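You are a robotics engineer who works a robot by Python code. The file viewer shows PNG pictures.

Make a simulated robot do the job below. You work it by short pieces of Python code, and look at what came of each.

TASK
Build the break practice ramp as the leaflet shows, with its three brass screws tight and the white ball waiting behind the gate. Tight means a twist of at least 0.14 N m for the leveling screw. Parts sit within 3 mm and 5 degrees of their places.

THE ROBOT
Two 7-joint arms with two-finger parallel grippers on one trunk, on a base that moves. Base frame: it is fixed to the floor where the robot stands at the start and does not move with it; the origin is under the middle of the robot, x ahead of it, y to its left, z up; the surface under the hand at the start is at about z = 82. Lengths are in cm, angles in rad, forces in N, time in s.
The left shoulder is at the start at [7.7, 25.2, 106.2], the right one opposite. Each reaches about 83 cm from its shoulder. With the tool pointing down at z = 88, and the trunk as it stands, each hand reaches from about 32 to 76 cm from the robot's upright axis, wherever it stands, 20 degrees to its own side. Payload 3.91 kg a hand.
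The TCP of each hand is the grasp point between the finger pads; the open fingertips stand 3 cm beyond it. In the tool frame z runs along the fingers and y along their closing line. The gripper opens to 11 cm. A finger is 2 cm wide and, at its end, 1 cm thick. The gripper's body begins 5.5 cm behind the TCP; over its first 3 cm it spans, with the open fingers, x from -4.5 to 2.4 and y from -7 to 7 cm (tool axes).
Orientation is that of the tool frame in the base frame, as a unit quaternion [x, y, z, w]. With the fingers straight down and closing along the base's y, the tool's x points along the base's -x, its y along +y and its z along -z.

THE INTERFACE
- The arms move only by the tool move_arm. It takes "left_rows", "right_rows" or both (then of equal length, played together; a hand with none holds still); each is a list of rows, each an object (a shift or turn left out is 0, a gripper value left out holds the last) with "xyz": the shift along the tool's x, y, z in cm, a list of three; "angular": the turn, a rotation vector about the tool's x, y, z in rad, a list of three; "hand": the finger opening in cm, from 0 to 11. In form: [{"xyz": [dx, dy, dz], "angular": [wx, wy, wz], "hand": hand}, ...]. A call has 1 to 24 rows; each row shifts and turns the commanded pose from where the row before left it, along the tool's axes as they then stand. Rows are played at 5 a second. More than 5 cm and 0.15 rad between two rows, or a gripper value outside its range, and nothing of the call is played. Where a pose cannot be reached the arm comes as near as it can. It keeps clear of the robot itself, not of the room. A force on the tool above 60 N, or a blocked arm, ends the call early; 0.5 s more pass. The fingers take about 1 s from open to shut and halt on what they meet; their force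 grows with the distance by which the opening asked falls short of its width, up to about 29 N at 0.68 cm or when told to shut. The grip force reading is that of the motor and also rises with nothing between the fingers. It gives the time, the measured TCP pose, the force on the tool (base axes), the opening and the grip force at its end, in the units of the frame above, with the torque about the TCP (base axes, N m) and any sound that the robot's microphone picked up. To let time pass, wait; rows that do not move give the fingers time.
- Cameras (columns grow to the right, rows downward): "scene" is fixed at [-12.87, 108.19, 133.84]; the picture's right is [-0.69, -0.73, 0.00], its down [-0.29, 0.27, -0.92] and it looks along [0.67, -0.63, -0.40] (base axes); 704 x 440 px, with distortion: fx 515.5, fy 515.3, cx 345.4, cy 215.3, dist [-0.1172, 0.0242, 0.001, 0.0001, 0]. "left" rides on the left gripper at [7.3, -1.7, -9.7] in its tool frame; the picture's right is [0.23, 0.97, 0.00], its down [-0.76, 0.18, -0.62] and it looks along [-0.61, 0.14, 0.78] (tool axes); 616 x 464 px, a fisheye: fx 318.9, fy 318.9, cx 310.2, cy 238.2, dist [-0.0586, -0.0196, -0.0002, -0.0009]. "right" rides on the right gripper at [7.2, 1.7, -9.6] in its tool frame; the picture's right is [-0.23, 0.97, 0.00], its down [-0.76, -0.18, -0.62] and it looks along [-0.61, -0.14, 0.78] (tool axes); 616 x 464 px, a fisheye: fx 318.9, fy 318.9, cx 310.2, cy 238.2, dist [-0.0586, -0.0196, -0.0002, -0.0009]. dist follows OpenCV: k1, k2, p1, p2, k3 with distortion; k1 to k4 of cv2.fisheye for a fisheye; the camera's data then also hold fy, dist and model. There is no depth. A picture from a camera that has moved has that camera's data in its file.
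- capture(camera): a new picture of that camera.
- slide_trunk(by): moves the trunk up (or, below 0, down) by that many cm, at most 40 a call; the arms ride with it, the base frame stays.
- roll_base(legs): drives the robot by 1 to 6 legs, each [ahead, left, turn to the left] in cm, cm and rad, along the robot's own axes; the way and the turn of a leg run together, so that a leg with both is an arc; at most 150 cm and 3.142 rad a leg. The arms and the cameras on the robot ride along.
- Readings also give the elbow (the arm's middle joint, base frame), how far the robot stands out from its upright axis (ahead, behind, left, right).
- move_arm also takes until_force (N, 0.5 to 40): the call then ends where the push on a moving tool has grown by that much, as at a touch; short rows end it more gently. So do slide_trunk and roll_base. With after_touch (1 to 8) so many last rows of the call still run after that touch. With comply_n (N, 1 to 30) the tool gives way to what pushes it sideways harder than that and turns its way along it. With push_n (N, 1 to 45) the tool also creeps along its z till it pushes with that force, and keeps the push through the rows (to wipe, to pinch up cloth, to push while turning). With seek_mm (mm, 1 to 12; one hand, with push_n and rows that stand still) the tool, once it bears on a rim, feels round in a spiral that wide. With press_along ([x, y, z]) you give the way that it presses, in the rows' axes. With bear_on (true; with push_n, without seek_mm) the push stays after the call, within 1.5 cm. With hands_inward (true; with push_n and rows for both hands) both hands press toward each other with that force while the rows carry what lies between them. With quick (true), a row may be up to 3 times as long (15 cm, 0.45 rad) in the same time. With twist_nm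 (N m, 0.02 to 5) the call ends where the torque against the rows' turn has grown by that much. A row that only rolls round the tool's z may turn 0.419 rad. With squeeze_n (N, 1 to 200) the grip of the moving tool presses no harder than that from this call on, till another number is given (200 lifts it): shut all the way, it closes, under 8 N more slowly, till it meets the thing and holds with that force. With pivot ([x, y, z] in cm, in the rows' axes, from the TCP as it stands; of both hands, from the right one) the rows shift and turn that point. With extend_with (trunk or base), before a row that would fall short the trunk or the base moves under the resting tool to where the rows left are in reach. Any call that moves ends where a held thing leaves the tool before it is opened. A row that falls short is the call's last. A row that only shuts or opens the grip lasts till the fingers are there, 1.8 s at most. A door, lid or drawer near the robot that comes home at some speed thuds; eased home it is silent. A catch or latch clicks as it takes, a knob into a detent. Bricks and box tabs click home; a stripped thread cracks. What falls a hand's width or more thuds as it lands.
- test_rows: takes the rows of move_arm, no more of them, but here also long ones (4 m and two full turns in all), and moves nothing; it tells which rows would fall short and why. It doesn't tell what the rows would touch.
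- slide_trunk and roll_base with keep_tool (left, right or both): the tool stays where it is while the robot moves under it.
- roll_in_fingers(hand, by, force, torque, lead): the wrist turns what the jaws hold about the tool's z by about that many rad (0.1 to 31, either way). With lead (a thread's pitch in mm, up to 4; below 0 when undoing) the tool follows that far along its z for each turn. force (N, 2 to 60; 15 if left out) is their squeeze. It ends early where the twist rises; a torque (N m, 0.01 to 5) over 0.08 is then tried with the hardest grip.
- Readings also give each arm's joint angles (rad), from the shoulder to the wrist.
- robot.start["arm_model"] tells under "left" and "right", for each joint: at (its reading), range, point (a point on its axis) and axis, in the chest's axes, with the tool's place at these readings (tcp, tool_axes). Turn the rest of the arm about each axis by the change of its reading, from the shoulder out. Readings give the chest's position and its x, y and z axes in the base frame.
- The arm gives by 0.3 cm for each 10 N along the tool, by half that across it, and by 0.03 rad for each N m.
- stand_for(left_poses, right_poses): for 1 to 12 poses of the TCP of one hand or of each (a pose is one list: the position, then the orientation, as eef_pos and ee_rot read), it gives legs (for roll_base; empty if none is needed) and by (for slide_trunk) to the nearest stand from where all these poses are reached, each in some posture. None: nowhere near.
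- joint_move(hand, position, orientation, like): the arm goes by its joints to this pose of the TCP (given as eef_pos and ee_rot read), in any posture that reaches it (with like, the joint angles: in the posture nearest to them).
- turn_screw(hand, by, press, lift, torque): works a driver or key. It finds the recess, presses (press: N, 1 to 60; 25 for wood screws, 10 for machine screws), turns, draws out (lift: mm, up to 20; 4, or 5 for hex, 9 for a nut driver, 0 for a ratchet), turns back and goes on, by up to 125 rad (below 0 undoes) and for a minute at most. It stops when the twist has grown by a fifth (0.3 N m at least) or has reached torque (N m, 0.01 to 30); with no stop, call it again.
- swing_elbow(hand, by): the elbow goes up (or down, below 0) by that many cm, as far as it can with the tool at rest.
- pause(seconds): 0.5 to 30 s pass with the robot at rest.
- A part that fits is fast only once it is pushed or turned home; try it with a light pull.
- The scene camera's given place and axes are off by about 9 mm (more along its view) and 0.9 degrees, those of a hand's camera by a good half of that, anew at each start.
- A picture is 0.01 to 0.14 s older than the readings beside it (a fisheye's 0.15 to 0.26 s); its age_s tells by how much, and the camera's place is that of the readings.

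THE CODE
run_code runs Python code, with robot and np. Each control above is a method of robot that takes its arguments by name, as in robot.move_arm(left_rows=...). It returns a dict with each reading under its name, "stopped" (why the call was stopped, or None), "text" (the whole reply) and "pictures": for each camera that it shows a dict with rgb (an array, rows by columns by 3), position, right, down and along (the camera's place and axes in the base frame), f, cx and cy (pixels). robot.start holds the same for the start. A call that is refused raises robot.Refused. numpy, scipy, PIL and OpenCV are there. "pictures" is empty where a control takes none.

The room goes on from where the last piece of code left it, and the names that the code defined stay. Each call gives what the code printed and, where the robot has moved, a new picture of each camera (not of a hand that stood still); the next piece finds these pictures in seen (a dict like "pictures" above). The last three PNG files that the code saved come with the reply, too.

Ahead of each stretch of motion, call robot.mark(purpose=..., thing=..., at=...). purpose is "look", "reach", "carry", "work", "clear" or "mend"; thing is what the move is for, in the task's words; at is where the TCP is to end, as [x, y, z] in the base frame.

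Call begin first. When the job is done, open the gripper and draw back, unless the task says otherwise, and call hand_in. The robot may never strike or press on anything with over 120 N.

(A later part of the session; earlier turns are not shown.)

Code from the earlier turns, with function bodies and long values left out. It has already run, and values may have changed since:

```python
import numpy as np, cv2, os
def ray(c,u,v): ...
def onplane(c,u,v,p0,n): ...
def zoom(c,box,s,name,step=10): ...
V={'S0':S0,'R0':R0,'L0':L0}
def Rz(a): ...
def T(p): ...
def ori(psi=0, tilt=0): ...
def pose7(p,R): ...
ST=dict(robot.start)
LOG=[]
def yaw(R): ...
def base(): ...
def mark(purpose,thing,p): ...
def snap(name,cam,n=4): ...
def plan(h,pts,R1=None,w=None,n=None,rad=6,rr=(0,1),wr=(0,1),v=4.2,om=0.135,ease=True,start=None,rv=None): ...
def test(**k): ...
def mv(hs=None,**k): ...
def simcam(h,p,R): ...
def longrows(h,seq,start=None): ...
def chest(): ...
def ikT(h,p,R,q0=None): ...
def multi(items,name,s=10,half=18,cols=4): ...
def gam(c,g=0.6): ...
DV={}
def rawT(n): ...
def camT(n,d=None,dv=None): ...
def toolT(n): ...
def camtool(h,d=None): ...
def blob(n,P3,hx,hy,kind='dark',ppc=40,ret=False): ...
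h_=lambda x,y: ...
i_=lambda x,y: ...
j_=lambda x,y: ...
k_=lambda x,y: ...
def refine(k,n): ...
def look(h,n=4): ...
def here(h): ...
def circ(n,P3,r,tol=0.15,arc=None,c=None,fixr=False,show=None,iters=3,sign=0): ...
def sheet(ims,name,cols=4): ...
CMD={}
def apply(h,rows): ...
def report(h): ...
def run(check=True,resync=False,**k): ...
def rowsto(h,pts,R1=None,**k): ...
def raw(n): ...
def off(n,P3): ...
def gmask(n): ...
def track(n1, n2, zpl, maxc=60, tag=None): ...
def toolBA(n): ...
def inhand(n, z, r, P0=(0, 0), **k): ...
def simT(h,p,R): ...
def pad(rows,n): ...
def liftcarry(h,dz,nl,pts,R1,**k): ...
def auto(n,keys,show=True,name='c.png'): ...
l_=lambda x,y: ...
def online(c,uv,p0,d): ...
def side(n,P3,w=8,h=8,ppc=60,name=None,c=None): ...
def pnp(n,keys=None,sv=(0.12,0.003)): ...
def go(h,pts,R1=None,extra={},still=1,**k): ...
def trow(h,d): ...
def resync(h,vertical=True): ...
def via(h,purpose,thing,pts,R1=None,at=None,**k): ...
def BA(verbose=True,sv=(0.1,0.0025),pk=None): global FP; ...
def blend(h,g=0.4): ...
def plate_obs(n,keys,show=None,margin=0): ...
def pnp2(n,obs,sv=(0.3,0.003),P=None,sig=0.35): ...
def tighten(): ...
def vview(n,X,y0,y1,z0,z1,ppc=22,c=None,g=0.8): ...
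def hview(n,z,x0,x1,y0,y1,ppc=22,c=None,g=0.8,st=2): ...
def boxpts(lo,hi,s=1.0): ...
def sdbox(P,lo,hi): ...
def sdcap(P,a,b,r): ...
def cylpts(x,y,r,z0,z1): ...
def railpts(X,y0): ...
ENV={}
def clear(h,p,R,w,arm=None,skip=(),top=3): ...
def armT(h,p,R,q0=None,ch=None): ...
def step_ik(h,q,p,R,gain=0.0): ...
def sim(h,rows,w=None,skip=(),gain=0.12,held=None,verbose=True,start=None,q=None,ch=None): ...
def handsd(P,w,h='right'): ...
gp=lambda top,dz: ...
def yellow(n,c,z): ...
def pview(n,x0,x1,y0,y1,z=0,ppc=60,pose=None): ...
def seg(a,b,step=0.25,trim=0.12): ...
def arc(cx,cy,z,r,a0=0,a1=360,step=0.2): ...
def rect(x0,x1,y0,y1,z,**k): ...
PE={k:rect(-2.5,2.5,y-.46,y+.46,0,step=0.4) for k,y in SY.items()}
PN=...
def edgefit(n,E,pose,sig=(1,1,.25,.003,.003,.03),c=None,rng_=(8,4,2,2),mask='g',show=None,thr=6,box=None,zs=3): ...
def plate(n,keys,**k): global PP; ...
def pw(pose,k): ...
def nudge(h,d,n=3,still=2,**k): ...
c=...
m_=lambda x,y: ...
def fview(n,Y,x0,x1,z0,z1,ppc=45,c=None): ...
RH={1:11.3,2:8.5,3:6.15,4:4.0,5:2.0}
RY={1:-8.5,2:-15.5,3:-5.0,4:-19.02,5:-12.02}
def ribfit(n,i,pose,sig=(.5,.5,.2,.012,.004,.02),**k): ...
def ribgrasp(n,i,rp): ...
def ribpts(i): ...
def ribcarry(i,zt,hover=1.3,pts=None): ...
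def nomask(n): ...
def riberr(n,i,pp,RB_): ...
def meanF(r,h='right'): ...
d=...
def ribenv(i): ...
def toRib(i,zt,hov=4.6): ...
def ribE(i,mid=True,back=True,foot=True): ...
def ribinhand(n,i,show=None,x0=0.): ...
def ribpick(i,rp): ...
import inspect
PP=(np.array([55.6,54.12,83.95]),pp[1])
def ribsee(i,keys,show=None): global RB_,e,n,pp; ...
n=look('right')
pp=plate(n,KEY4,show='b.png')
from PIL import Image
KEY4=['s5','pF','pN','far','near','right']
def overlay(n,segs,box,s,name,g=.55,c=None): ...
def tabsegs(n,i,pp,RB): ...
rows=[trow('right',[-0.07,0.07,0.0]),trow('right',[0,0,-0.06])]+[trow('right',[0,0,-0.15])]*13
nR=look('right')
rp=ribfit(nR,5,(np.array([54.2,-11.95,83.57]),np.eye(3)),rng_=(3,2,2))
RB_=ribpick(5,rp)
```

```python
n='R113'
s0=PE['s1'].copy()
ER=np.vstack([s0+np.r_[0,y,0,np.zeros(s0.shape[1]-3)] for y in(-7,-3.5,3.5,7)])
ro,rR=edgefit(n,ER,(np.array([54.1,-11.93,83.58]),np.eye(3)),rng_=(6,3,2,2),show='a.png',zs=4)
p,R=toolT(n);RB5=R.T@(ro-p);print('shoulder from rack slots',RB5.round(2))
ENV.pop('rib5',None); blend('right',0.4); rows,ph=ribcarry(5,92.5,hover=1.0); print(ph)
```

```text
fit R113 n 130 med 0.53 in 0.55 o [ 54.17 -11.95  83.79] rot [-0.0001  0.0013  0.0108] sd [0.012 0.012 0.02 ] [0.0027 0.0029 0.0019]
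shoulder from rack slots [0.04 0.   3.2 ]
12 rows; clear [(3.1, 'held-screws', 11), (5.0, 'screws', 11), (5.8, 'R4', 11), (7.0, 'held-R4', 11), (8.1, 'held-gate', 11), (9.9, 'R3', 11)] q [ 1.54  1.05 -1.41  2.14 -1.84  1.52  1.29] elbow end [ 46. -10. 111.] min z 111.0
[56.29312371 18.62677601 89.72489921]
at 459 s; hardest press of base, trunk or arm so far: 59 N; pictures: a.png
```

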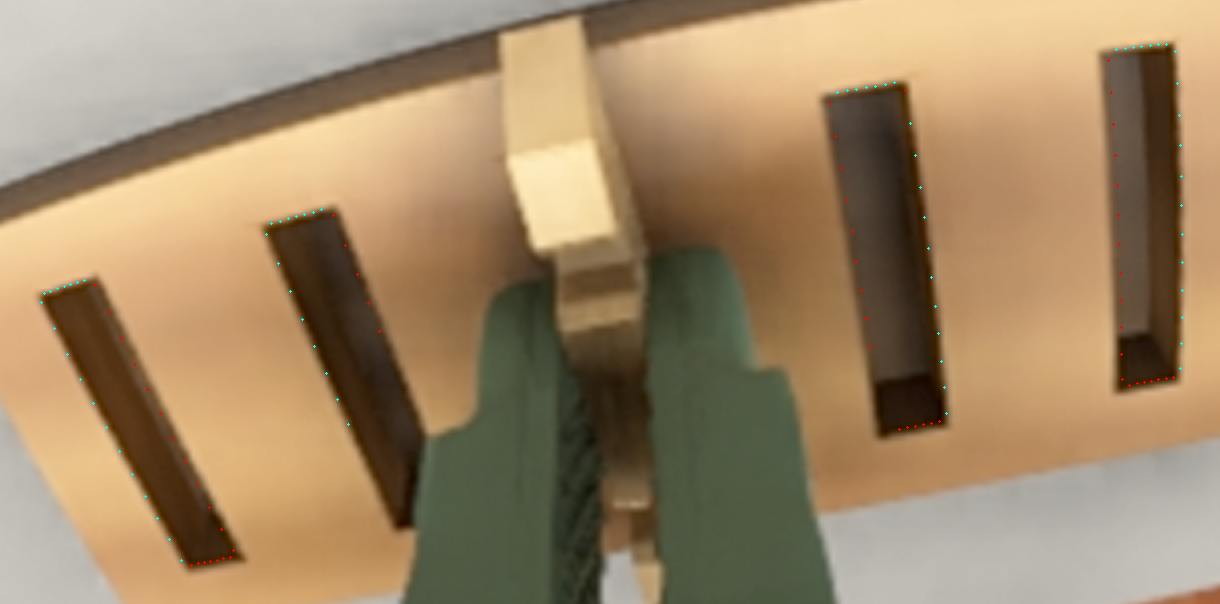

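```python
for (a,b) in((2.55,.5),(2.575,.525),(2.6,.55)):
    s0=rect(-a,a,-b,b,0,step=.25)
    ER=np.vstack([s0+np.r_[0,y,0,np.zeros(s0.shape[1]-3)] for y in(-7,-3.5,3.5,7)])
    ro,rR=edgefit('R113',ER,(np.array([54.1,-11.93,83.68]),np.eye(3)),rng_=(4,3,2,2))
    p,R=toolT('R113');print('shoulder from rack slots',(R.T@(ro-p)).round(2))
mark('carry','rib 5',ph-[0,0,2.4]); r=run(right_rows=rows)
KEY5=['pF','pN','far','near','right']
n=look('right'); RB_=ribinhand(n,5,'a.png',RB_[0]); pp=plate(n,KEY5,show='b.png'); e=riberr(n,5,pp,RB_)
overlay(n,tabsegs(n,5,pp,RB_),(270,110,350,230),8,'c.png');
```

```text
fit R113 n 188 med 0.35 in 0.90 o [ 54.08 -11.94  83.7 ] rot [-0.001   0.0025  0.0112] sd [0.01  0.008 0.013] [0.0022 0.0027 0.0016]
shoulder from rack slots [-0.05 -0.01  3.29]
fit R113 n 187 med 0.12 in 1.00 o [ 54.05 -11.93  83.67] rot [-0.0003  0.001   0.0109] sd [0.009 0.006 0.011] [0.0019 0.0024 0.0014]
shoulder from rack slots [-0.08 -0.02  3.32]
fit R113 n 193 med 0.25 in 0.81 o [ 54.01 -11.94  83.63] rot [ 0.0008 -0.0018  0.0105] sd [0.01  0.008 0.014] [0.0021 0.0025 0.0015]
shoulder from rack slots [-0.12 -0.01  3.36]
t 462.4 stopped: None
  right T [56.56 18.95 89.72] yaw -179.0 z [-0.002  0.    -1.   ] F [ 0.1 -0.3 -0.1] M [0.02 0.02 0.03] w 0.84 g 29.5 q [ 1.56  1.04 -1.43  2.13 -1.84  1.51  1.3 ] el [ 46. -10. 112.]
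  | right joints allow a turn about the tool's z of: [1.745, -4.363]
  | hardest press of base, trunk or arm so far: 59 N
  | stops so far: 1
  seen [56.29 18.76 89.52] cmd [56.29 18.63 89.72] d [-0.01  0.13 -0.2 ] eef d [ 0.27  0.32 -0.  ] rot d [ 0.0006  0.0026 -0.0024]
fit R114 n 61 med 0.36 in 0.64 o [56.2  18.78 86.1 ] rot [-0.0001  0.0036  0.0167] sd [0.052 0.02  0.122] [0.0029 0.004  0.0037]
shoulder centre in tool [-0.08 -0.02  3.42]
fit R114 n 70 med 0.31 in 0.79 o [55.76 54.21 84.42] rot [0.0014 0.0005 0.0153] sd [0.042 0.02  0.062] [0.0023 0.0029 0.0013]
slot - tab [ 0.11 -0.06 -0.33] yaw diff -0.10 tilt [-2.2e-03 -8.0e-04 -1.0e+00]
at 462 s; hardest press of base, trunk or arm so far: 59 N; pictures: scene, right, a.png, b.png, c.png
```

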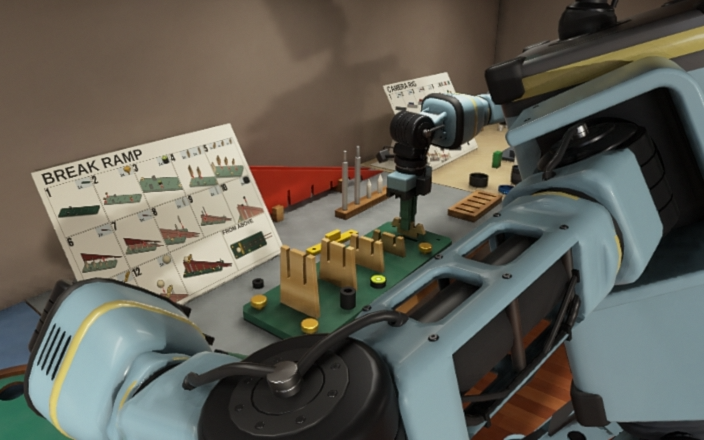

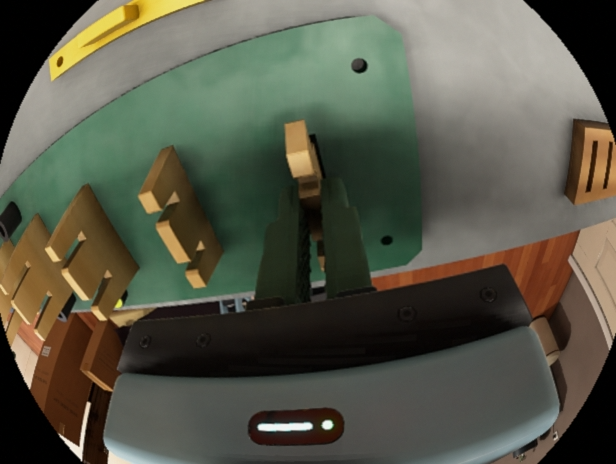

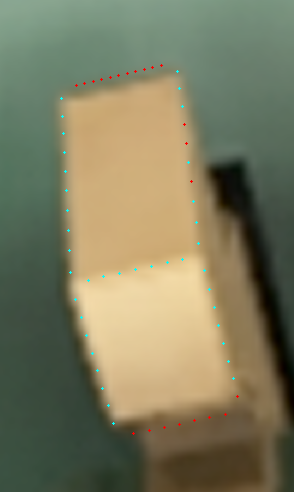

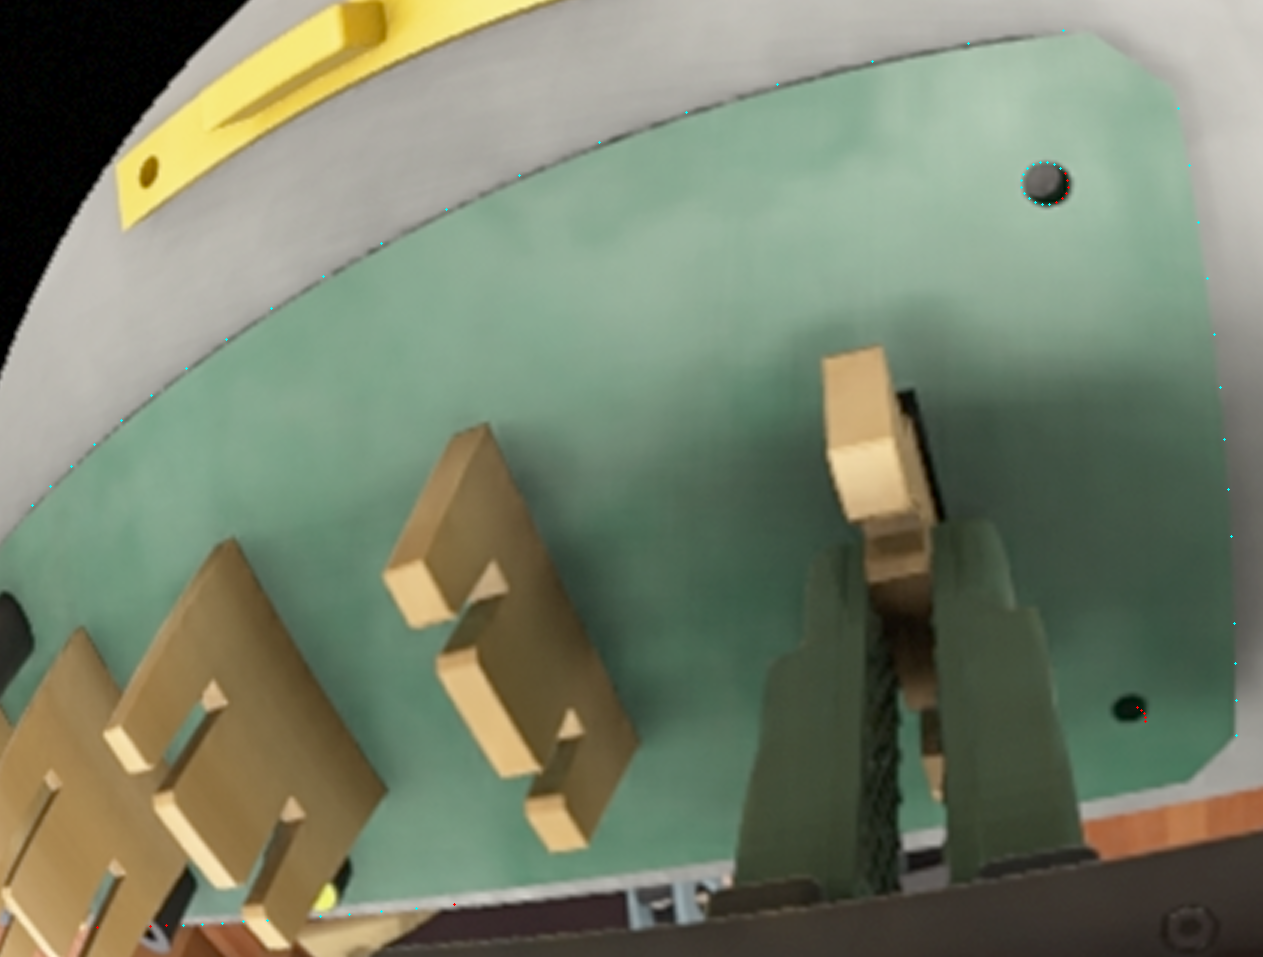

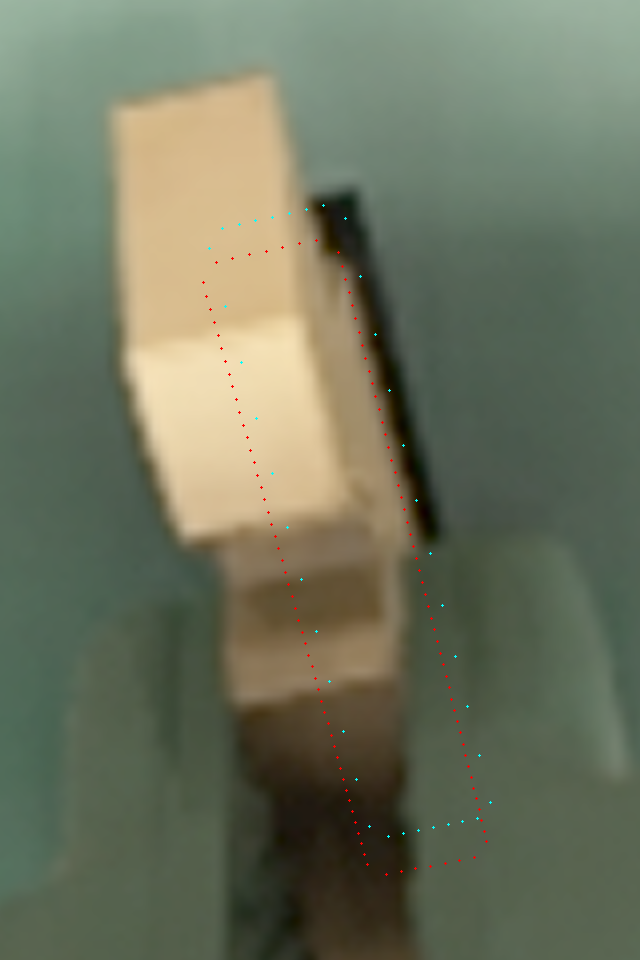

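```python
print(PE['pF'][:3], PE['near'][[0,-1]], PE['s5'][:2], PE['s5'].shape)
def shiftE(E,d):
    E=E.copy();E[:,:3]+=d;return E
RB5=np.array([-0.08,-0.02,3.32])
def ribtopE(i):
    H=RH[i];t=.452;y=PN['s%d'%i][1]
    return shiftE(np.vstack([seg([4.2,-t,0],[-4.2,-t,0],.5),seg([4.2,-t,0],[4.2,t,0],.15)]),[0,y,0])
def fit5(n,slot=True,show=None):
    Es=[PE['pF'],PE['pN'],PE['far'],PE['right'],seg([-8.5,-39,0],[-8.5,-38.2,0],.4),seg([-8.5,-29,0],[-8.5,-20,0],1),ribtopE(4),ribtopE(3)]
    if slot:Es+=[seg([2.5,-35.96,0],[0.3,-35.96,0],.15),seg([2.5,-35.96,0],[2.5,-35.7,0],.06)]
    o0=PP[0]+np.array([0,0,0.]); 
    return edgefit(n,np.vstack(Es),(pw(PP,'s5')-Rz(0.0175)@np.array([0,-35.5,0]),Rz(0.0175)),mask=nomask(n),show=show,sig=(1,1,.15,.003,.003,.02),rng_=(8,4,3,2,2))
pp=fit5(n,show='b.png'); e=riberr(n,5,pp,RB5); overlay(n,tabsegs(n,5,pp,RB5),(270,110,350,230),8,'c.png');
```

```text
[[  6.185      -39.           0.          -0.           1.
    0.        ]
 [  6.16615676 -38.88102846   0.          -0.30901699   0.95105652
    0.        ]
 [  6.11147154 -38.77370268   0.          -0.58778525   0.80901699
    0.        ]] [[ -8.5    4.88   0.     0.    -1.     0.  ]
 [ -8.5  -39.88   0.     0.    -1.     0.  ]] [[ -2.38       -35.96         0.           1.           0.
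    0.        ]
 [ -1.94727273 -35.96         0.           1.           0.
    0.        ]] (38, 6)
fit R114 n 144 med 0.22 in 0.87 o [55.67 54.11 83.93] rot [ 0.0004 -0.0009  0.0156] sd [0.04  0.008 0.046] [0.0016 0.0021 0.0012]
slot - tab [ 0.03 -0.16 -0.89] yaw diff -0.09 tilt [-3.5e-03  2.0e-04 -1.0e+00]
at 462 s; hardest press of base, trunk or arm so far: 59 N; pictures: b.png, c.png
```

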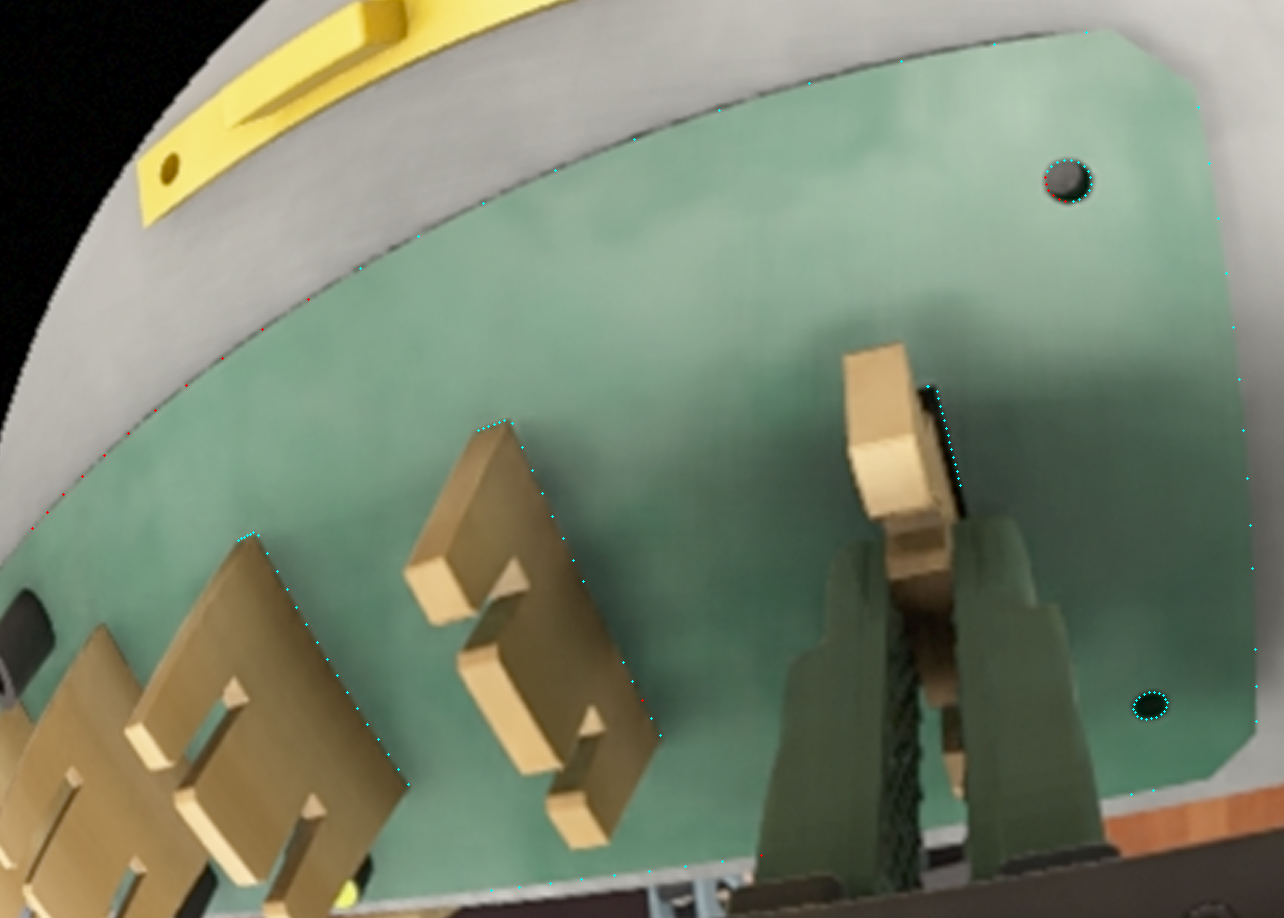

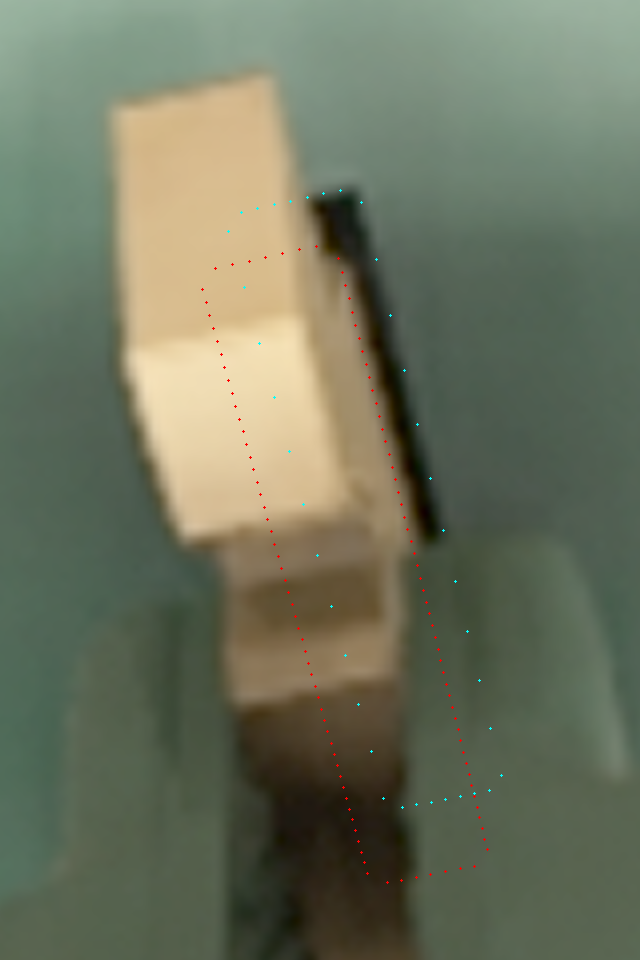

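```python
nudge('right',[0.02,-0.10,-0.78]); n=look('right'); pp=fit5(n,slot=False); e=riberr(n,5,pp,RB5); overlay(n,tabsegs(n,5,pp,RB5),(270,110,350,230),8,'c.png');
```

```text
t 463.5 stopped: None
  right T [56.29 18.75 88.86] yaw -178.9 z [-0.002  0.    -1.   ] F [-0.2 -0.6  0.6] M [-0.01 -0.02  0.  ] w 0.84 g 28.5 q [ 1.55  1.04 -1.44  2.13 -1.86  1.49  1.29] el [ 46. -10. 111.]
  | right joints allow a turn about the tool's z of: [1.745, -4.363]
  | hardest press of base, trunk or arm so far: 59 N
  | stops so far: 1
  seen [56.21 18.63 88.7 ] cmd [56.31 18.53 88.94] d [-0.1   0.11 -0.24] eef d [-0.02  0.22 -0.08] rot d [ 0.0016  0.0029 -0.0021]
fit R115 n 127 med 0.25 in 0.81 o [55.67 54.16 83.95] rot [ 0.0015 -0.0006  0.0145] sd [0.041 0.01  0.048] [0.0016 0.0021 0.0012]
slot - tab [ 0.06  0.   -0.09] yaw diff -0.17 tilt [-3.5e-03  2.0e-04 -1.0e+00]
at 464 s; hardest press of base, trunk or arm so far: 59 N; pictures: scene, right, c.png
```

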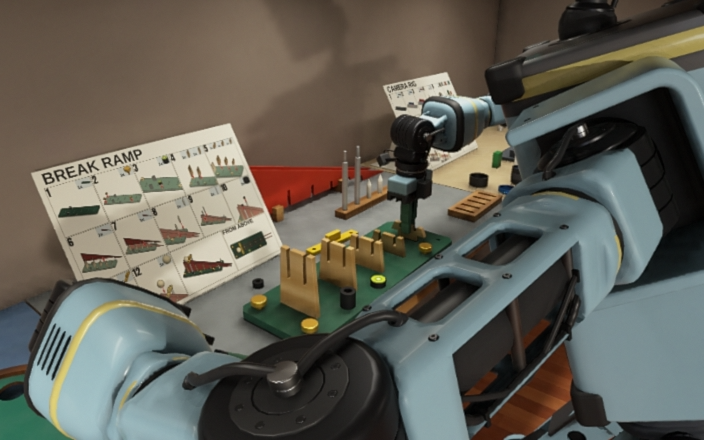

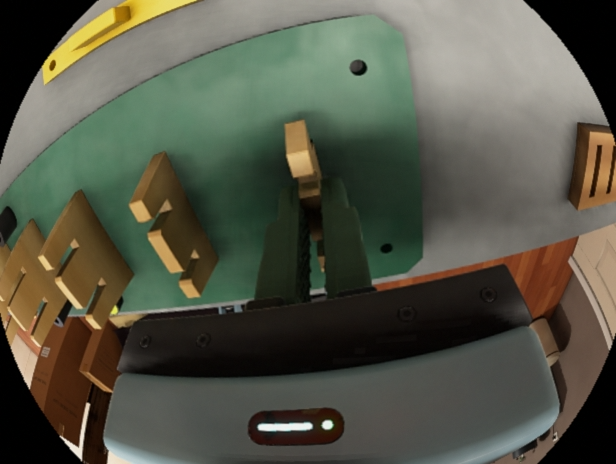

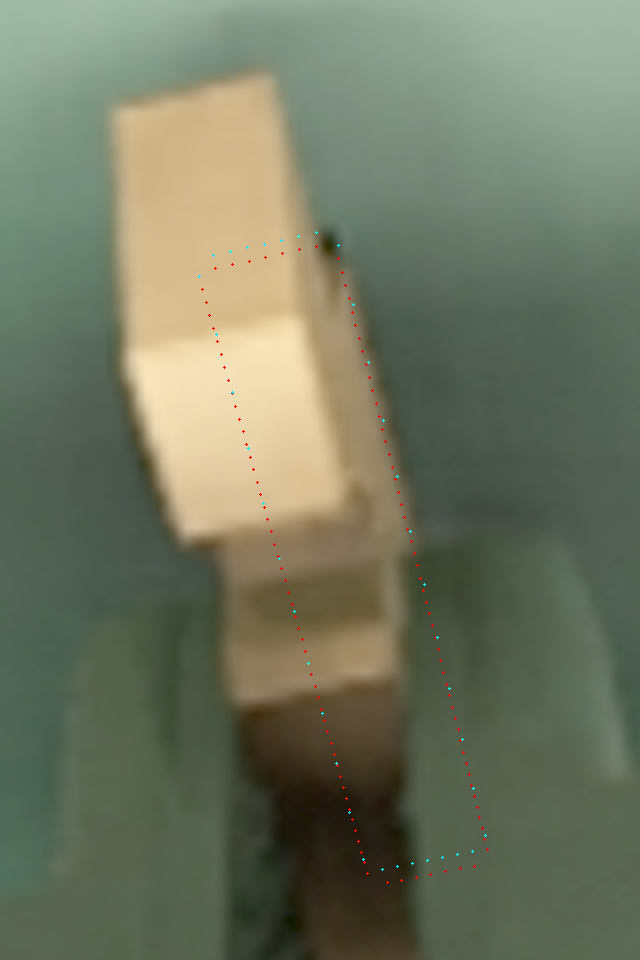

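```python
rows=[trow('right',[0.04,0.015,-0.06])]+[trow('right',[0,0,-0.15])]*14
r=run(right_rows=rows,until_force=8,check=False); n=look('right'); pp=fit5(n,slot=False); e=riberr(n,5,pp,RB5); overlay(n,tabsegs(n,5,pp,RB5),(270,110,350,230),8,'c.png');
```

```text
t 465.0 stopped: stopped in row 5 (right hand): the force on the tool changed by as much as was asked; the commanded pose now lies on the row's line, as far along as the tool got
  right T [56.57 18.66 88.61] yaw -179.0 z [-0.002  0.    -1.   ] F [ 0.5 -0.3  0.7] M [ 0.01  0.01 -0.01] w 0.84 g 28.9 q [ 1.56  1.04 -1.46  2.12 -1.85  1.48  1.29] el [ 46. -10. 111.]
  | right joints allow a turn about the tool's z of: [1.745, -4.363]
  | hardest press of base, trunk or arm so far: 59 N
  | stops so far: 1
  | stopped in row 5 (right hand): the force on the tool changed by as much as was asked; the commanded pose now lies on the row's line, as far along as the tool got
  seen [56.59 18.55 88.57] cmd [56.35 18.54 86.78] d [0.24 0.01 1.79] eef d [0.22 0.12 1.83] rot d [ 0.0009  0.0031 -0.0018]
fit R116 n 129 med 0.21 in 0.88 o [55.84 54.07 83.89] rot [ 0.0002 -0.0017  0.0159] sd [0.037 0.009 0.048] [0.0016 0.0021 0.0011]
slot - tab [-0.09  0.01  0.03] yaw diff -0.11 tilt [-4.8e-03  8.0e-04 -1.0e+00]
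at 465 s; hardest press of base, trunk or arm so far: 59 N; pictures: scene, c.png
```

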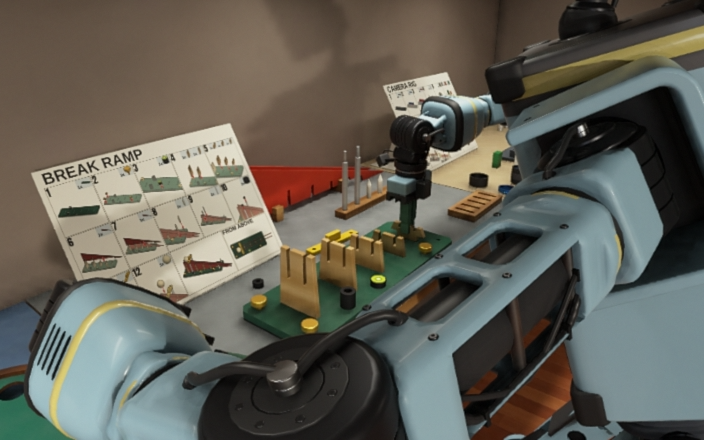

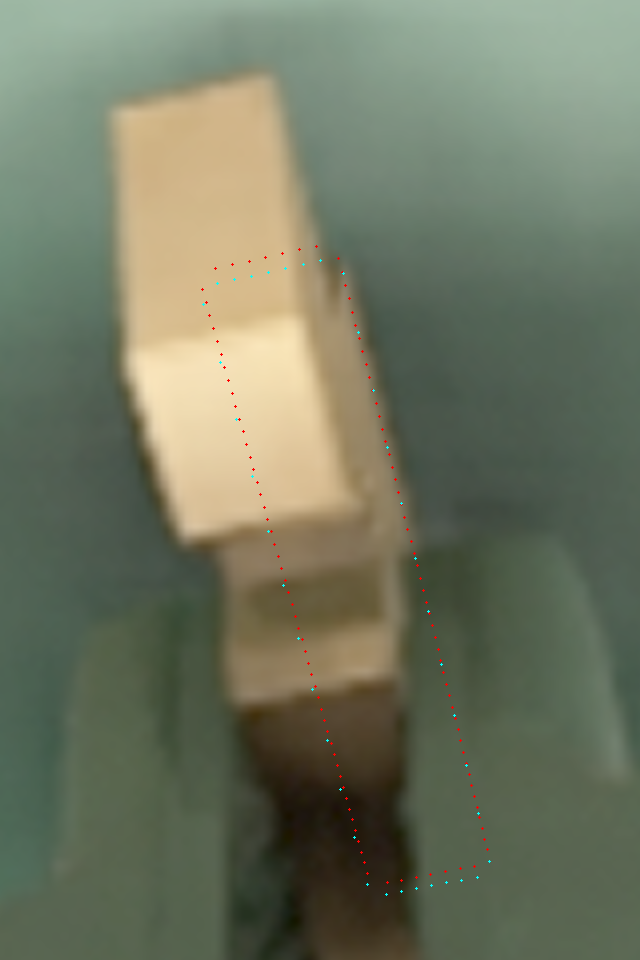

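```python
rows=[trow('right',[-0.065,0.02,0.0]),trow('right',[0,0,-0.06])]+[trow('right',[0,0,-0.15])]*13
r=run(right_rows=rows,until_force=8,check=False); n=look('right'); pp=fit5(n,slot=False); e=riberr(n,5,pp,RB5)
```

```text
t 468.3 stopped: stopped in row 14 (right hand): the force on the tool changed by as much as was asked; the commanded pose now lies on the row's line, as far along as the tool got
  right T [56.39 18.69 87.35] yaw -179.0 z [-0.002  0.    -1.   ] F [1.6 0.7 1.1] M [ 0.    0.02 -0.01] w 0.84 g 28.9 q [ 1.53  1.03 -1.47  2.11 -1.88  1.46  1.29] el [ 46. -10. 111.]
  | right joints allow a turn about the tool's z of: [1.745, -4.363]
  | hardest press of base, trunk or arm so far: 59 N
  | stops so far: 1
  | stopped in row 14 (right hand): the force on the tool changed by as much as was asked; the commanded pose now lies on the row's line, as far along as the tool got
  seen [56.25 18.57 87.33] cmd [56.52 18.63 86.58] d [-0.26 -0.06  0.74] eef d [-0.13  0.06  0.77] rot d [ 0.0002  0.0023 -0.0012]
fit R117 n 127 med 0.26 in 0.76 o [55.65 54.09 83.99] rot [-0.0001 -0.0024  0.015 ] sd [0.041 0.009 0.049] [0.0016 0.0023 0.0012]
slot - tab [0.02 0.   1.38] yaw diff -0.19 tilt [-4.7e-03  3.0e-04 -1.0e+00]
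at 468 s; hardest press of base, trunk or arm so far: 59 N; pictures: scene, right
```

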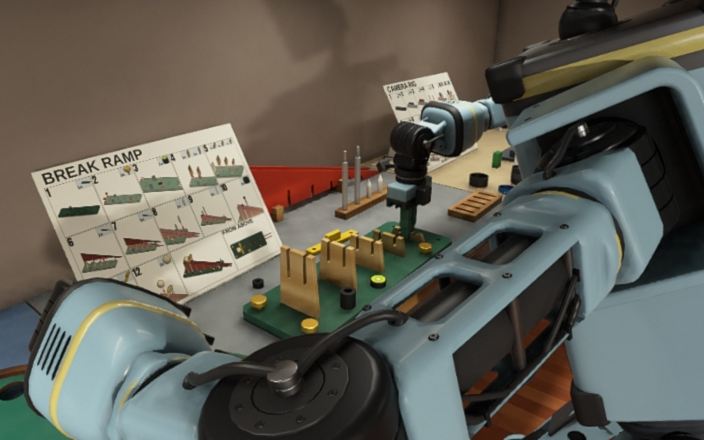

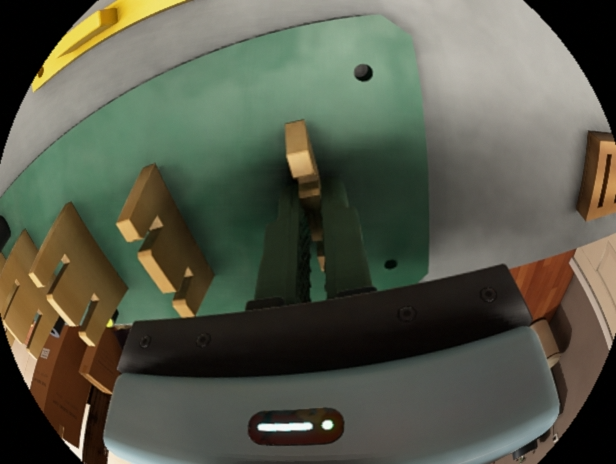

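```python
print(base(), chest(), ST['stands out'])
def sf(ps,h='right'):
    try:
        r=robot.stand_for(**{h+'_poses':[pose7(np.array(p,float),R) for p,R in ps]})
    except Exception as ex: print('ERR',ex);return
    if r.get('legs') is None: print(r['text']);return
    x,y,hd=base();hd=np.radians(hd);p=np.array([x,y,0.])
    for a,b,th in r['legs']:
        Vm=np.eye(2) if abs(th)<1e-6 else np.array([[np.sin(th),-(1-np.cos(th))],[1-np.cos(th),np.sin(th)]])/th
        p=p+Rz(hd)@np.r_[Vm@[a,b],0];hd+=th
    print('stand',p[:2].round(1),np.degrees(hd).round(1),'by',r.get('by'),'legs',r['legs'])
Rr=ori(-90)
pickN=[([90.5,17,91.8],Rr),([90.5,17,100],Rr)];pickF=[([95.5,17,91.8],Rr),([95.5,17,104],Rr)]
place=[([57.7,39.3,92],Rr),([54.1,39.3,92],Rr),([54.1,39.3,106],Rr)]
sf(pickN);sf(pickF);sf(place);sf(pickN+place);sf(pickN+pickF+place)
Rl=ori(90)
sf([([95.5,17,91.8],Rl),([95.5,17,104],Rl),([54.1,39.3,92],Rl),([54.1,39.3,106],Rl)])
```

```text
(np.float64(11.74169987991235), np.float64(35.807783845556074), np.float64(12.699438419840458)) (array([ 14.76891495,  36.57880194, 119.06      ]), array([[ 0.90587326, -0.22295506,  0.36023029],
       [ 0.20717909,  0.97486288,  0.08235922],
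       [-0.3695    ,  0.        ,  0.9292    ]])) [53.2, 28.0, 62.3, 59.0]
stand [28.  31.8] 12.7 by -10.0 legs [[15.0, -7.5, 0.0]]
stand [35.3 33.4] 12.7 by 0.0 legs [[22.5, -7.5, 0.0]]
stand [11.7 35.8] 12.7 by 0.0 legs []
stand [28.  31.8] 27.7 by 0.0 legs [[15.0, -7.5, 0.0], [0.0, 0.0, 0.262]]
stand [28.  31.8] 27.7 by 0.0 legs [[15.0, -7.5, 0.0], [0.0, 0.0, 0.262]]
stand [28.  31.8] 27.7 by 0.0 legs [[15.0, -7.5, 0.0], [0.0, 0.0, 0.262]]
at 468 s; hardest press of base, trunk or arm so far: 59 N; pictures: scene
```

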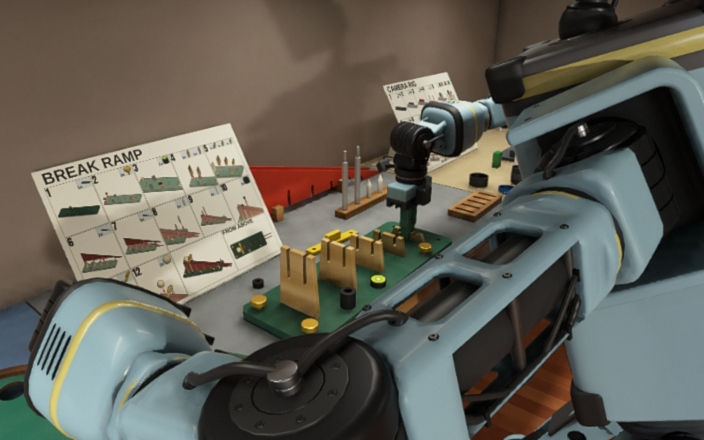

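```python
nL=look('left'); DV[nL]=DV['L15'].copy(); print(nL)
Image.fromarray(zoom(gam(V[nL],.7),(0,0,616,464),2.2,None,50)).save('a.png')
snap('S1','scene') if False else None
print([k for k in V.keys()])
```

```text
L118
['S0', 'R0', 'L0', 'R1', 'L1', 'R2', 'L2', 'R2b', '_', 'R11', 'R12', 'R13', 'R14', 'L15', 'R16', 'L17', 'R18', 'R19', 'R20', 'L21', 'R22', 'L23', 'R24', 'L25', 'R26', 'L27', 'R28', 'R29', 'R30', 'R31', 'R32', 'R33', 'L34', 'R35', 'L36', 'R37', 'L38', 'L39', 'R40', 'L41', 'R42', 'R43', 'R44', 'R45', 'L46', 'R47', 'L48', 'S1', 'R49', 'L50', 'S2', 'R51', 'R52', 'L53', 'R54', 'L55', 'S3', 'R56', 'S4', 'L57', 'R58', 'R59', 'R60', 'R61', 'L62', 'R63', 'R64', 'R65', 'R66', 'R67', 'L68', 'S5', 'R69', 'R70', 'R71', 'L72', 'R73', 'L74', 'R75', 'L76', 'R77', 'L78', 'R79', 'R80', 'R81', 'R82', 'R83', 'R84', 'L85', 'R86', 'R87', 'R88', 'R89', 'R90', 'R91', 'R92', 'R93', 'R94', 'R95', 'R96', 'R97', 'R98', 'R99', 'R100', 'R101', 'R102', 'R103', 'R104', 'R105', 'R106', 'R107', 'R108', 'R109', 'R110', 'R111', 'R112', 'R113', 'R114', 'R115', 'R116', 'R117', 'L118']
at 468 s; hardest press of base, trunk or arm so far: 59 N; pictures: a.png
```

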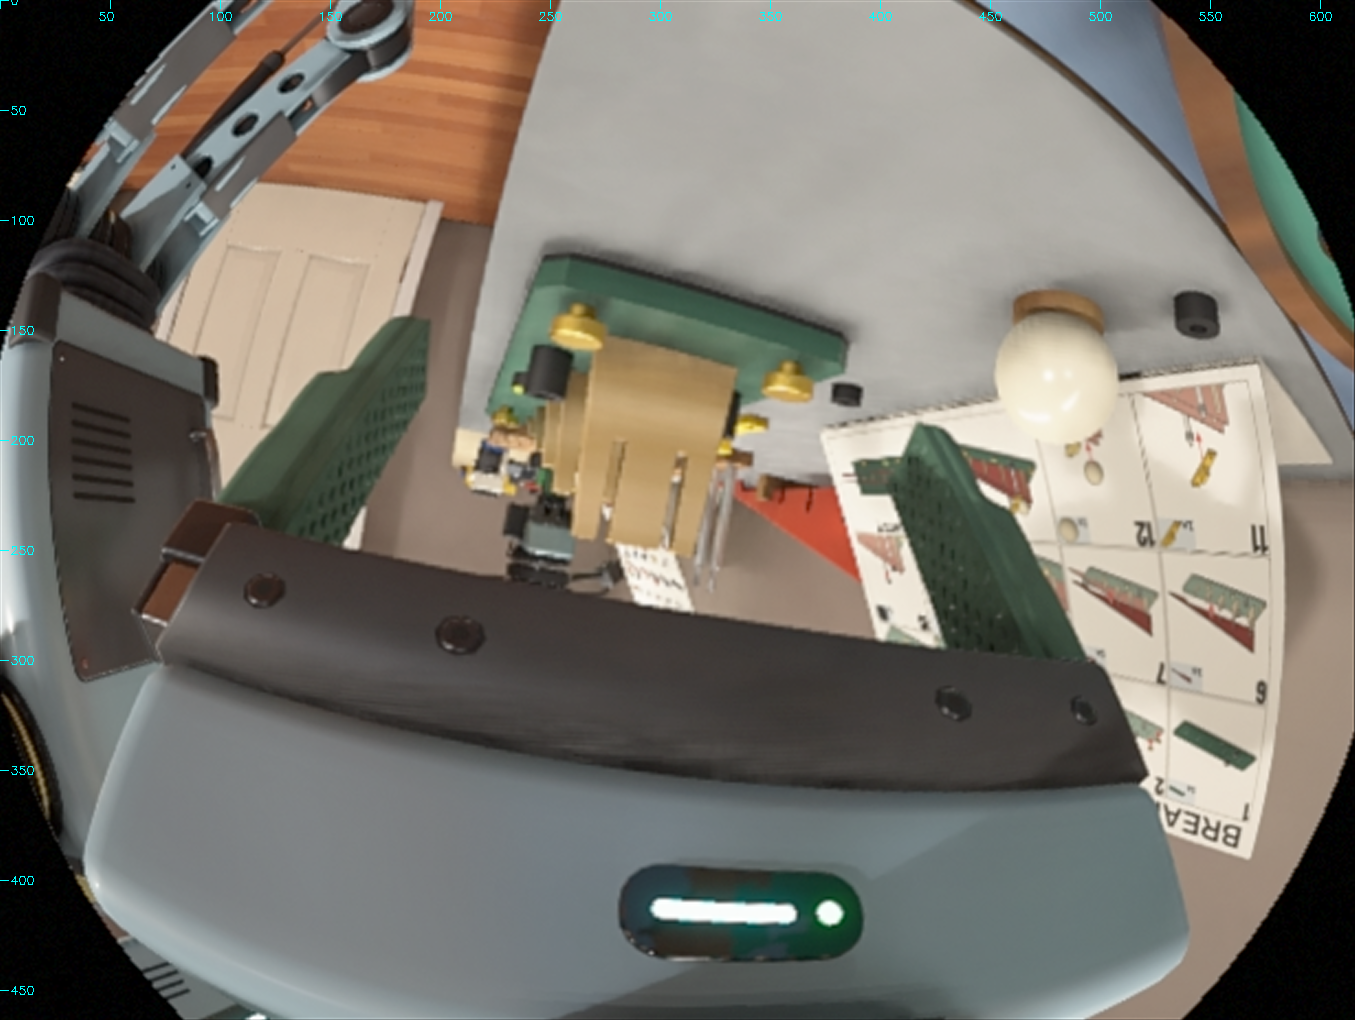

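```python
import re
print(sorted(set(re.findall(r'stands out: (\[[^\]]*\])','\n'.join(LOG))),key=lambda s:float(s[1:].split(',')[0]))[:8])
print(robot.start['stands out'])
ims=[cv2.resize(gam(V[k],.6)['rgb'] if isinstance(gam(V[k],.6),dict) else gam(V[k],.6),(770,580)) for k in('R0','L0','R2','R111')]
Image.fromarray(np.vstack([np.hstack(ims[:2]),np.hstack(ims[2:])])).save('a.png')
Image.fromarray(zoom(gam(V['S0'],.6),(0,0,704,440),2,None,50)).save('b.png')
c=raw('L118');d=ray(c,[165,15]);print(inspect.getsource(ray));print(c['position'] if isinstance(c,dict) else c,d)
```

```text
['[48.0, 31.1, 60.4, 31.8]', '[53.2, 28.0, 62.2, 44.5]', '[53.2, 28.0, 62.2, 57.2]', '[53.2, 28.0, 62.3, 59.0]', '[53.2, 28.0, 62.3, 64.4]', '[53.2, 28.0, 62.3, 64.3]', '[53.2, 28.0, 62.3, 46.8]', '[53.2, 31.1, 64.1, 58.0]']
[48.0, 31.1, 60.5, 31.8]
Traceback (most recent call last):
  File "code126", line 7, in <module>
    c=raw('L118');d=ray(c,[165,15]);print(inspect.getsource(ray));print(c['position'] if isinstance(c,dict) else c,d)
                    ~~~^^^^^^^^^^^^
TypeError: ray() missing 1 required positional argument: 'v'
at 468 s; hardest press of base, trunk or arm so far: 59 N; pictures: a.png, b.png
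```

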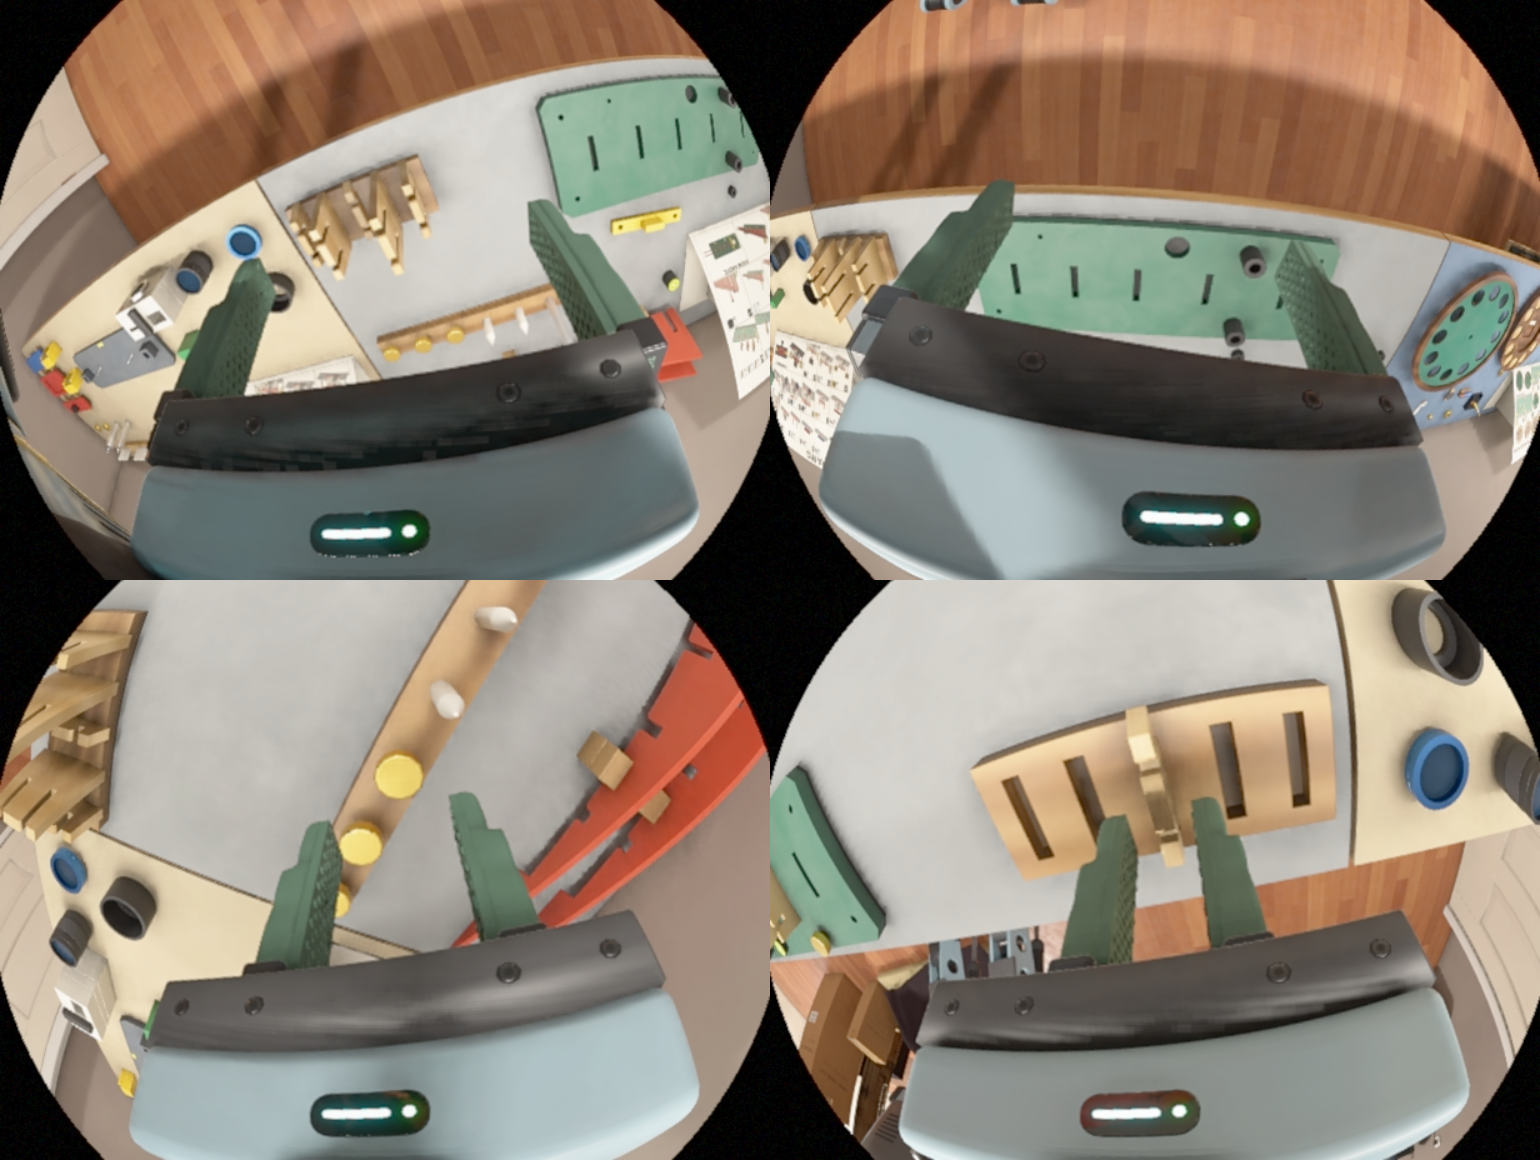

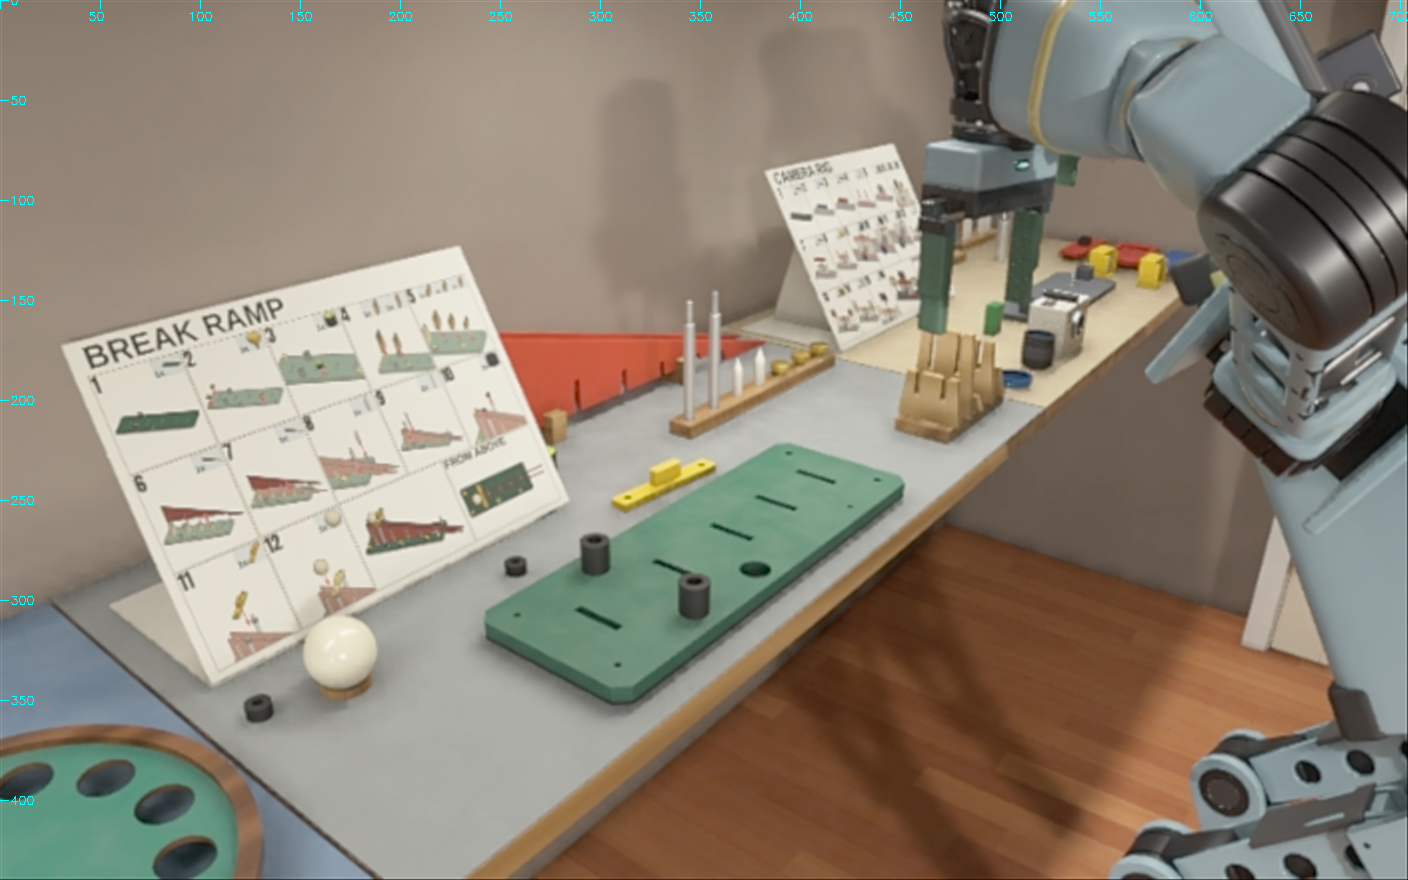

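```python
bx,by,bh=base();Rb=Rz(np.radians(bh));B0=np.array([bx,by,0])
c=raw('L118')
for nm,(u,v) in dict(knee=(165,15),kneefront=(187,15),link1=(150,45),link2=(100,108),hip=(70,135),chestlow=(98,165),chest2=(100,200)).items():
    for yy in(14,10,6):
        P=onplane(c,u,v,B0+Rb@[0,yy,0],Rb@[0,1,0]);print(nm,yy,(Rb.T@(P-B0)).round(1),end=' | ')
    print()
```

```text
knee 14 [22.7 14.  66.5] | knee 10 [20. 10. 63.] | knee 6 [17.3  6.  59.5] | 
kneefront 14 [26.4 14.  66.8] | kneefront 10 [24.2 10.  63.3] | kneefront 6 [22.   6.  59.8] | 
link1 14 [23.1 14.  72.5] | link1 10 [20.4 10.  69.7] | link1 6 [17.8  6.  66.9] | 
link2 14 [19.2 14.  82.3] | link2 10 [16.1 10.  80.8] | link2 6 [13.   6.  79.2] | 
hip 14 [15.1 14.  86.1] | hip 10 [11.5 10.  85. ] | hip 6 [ 7.8  6.  84. ] | 
chestlow 14 [22.1 14.  89.7] | chestlow 10 [19.3 10.  89.1] | chestlow 6 [16.6  6.  88.4] | 
chest2 14 [23.7 14.  93.7] | chest2 10 [21.2 10.  93.6] | chest2 6 [18.6  6.  93.4] |
at 468 s; hardest press of base, trunk or arm so far: 59 N; pictures: none, as the robot has not moved
```

```python
ims=[hview(k,82,70,110,-30,100,ppc=11,st=4) for k in('S0','L118','R2')]
Image.fromarray(np.vstack(ims)).save('a.png')
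print([ (k,toolT(k)[0].round(0),round(yaw(toolT(k)[1]))) for k in V if k[0] in 'RL' and toolT(k)[0][0]>66])
```

```text
[('R2', array([78., -6., 95.]), -50), ('L2', array([ 73.,  61., 111.]), -4), ('R2b', array([78., -6., 95.]), -50), ('R11', array([78., -8., 89.]), -50), ('R12', array([78., -7., 87.]), -50), ('R13', array([78., -7., 87.]), -50), ('R28', array([ 79., -12.,  90.]), -45), ('R29', array([ 78., -12.,  87.]), -45), ('R30', array([ 78., -12.,  87.]), -45), ('R31', array([ 78., -12.,  87.]), -45), ('R32', array([ 78., -12.,  87.]), -45), ('R42', array([ 78., -17.,  89.]), -45), ('R43', array([ 78., -17.,  87.]), -45), ('R44', array([ 78., -17.,  87.]), -45), ('R54', array([81., 32., 91.]), -142), ('R56', array([83., 33., 86.]), -142), ('R58', array([76., 34., 89.]), -102), ('R59', array([76., 34., 87.]), -102), ('R60', array([76., 34., 87.]), -102)]
at 468 s; hardest press of base, trunk or arm so far: 59 N; pictures: a.png
```

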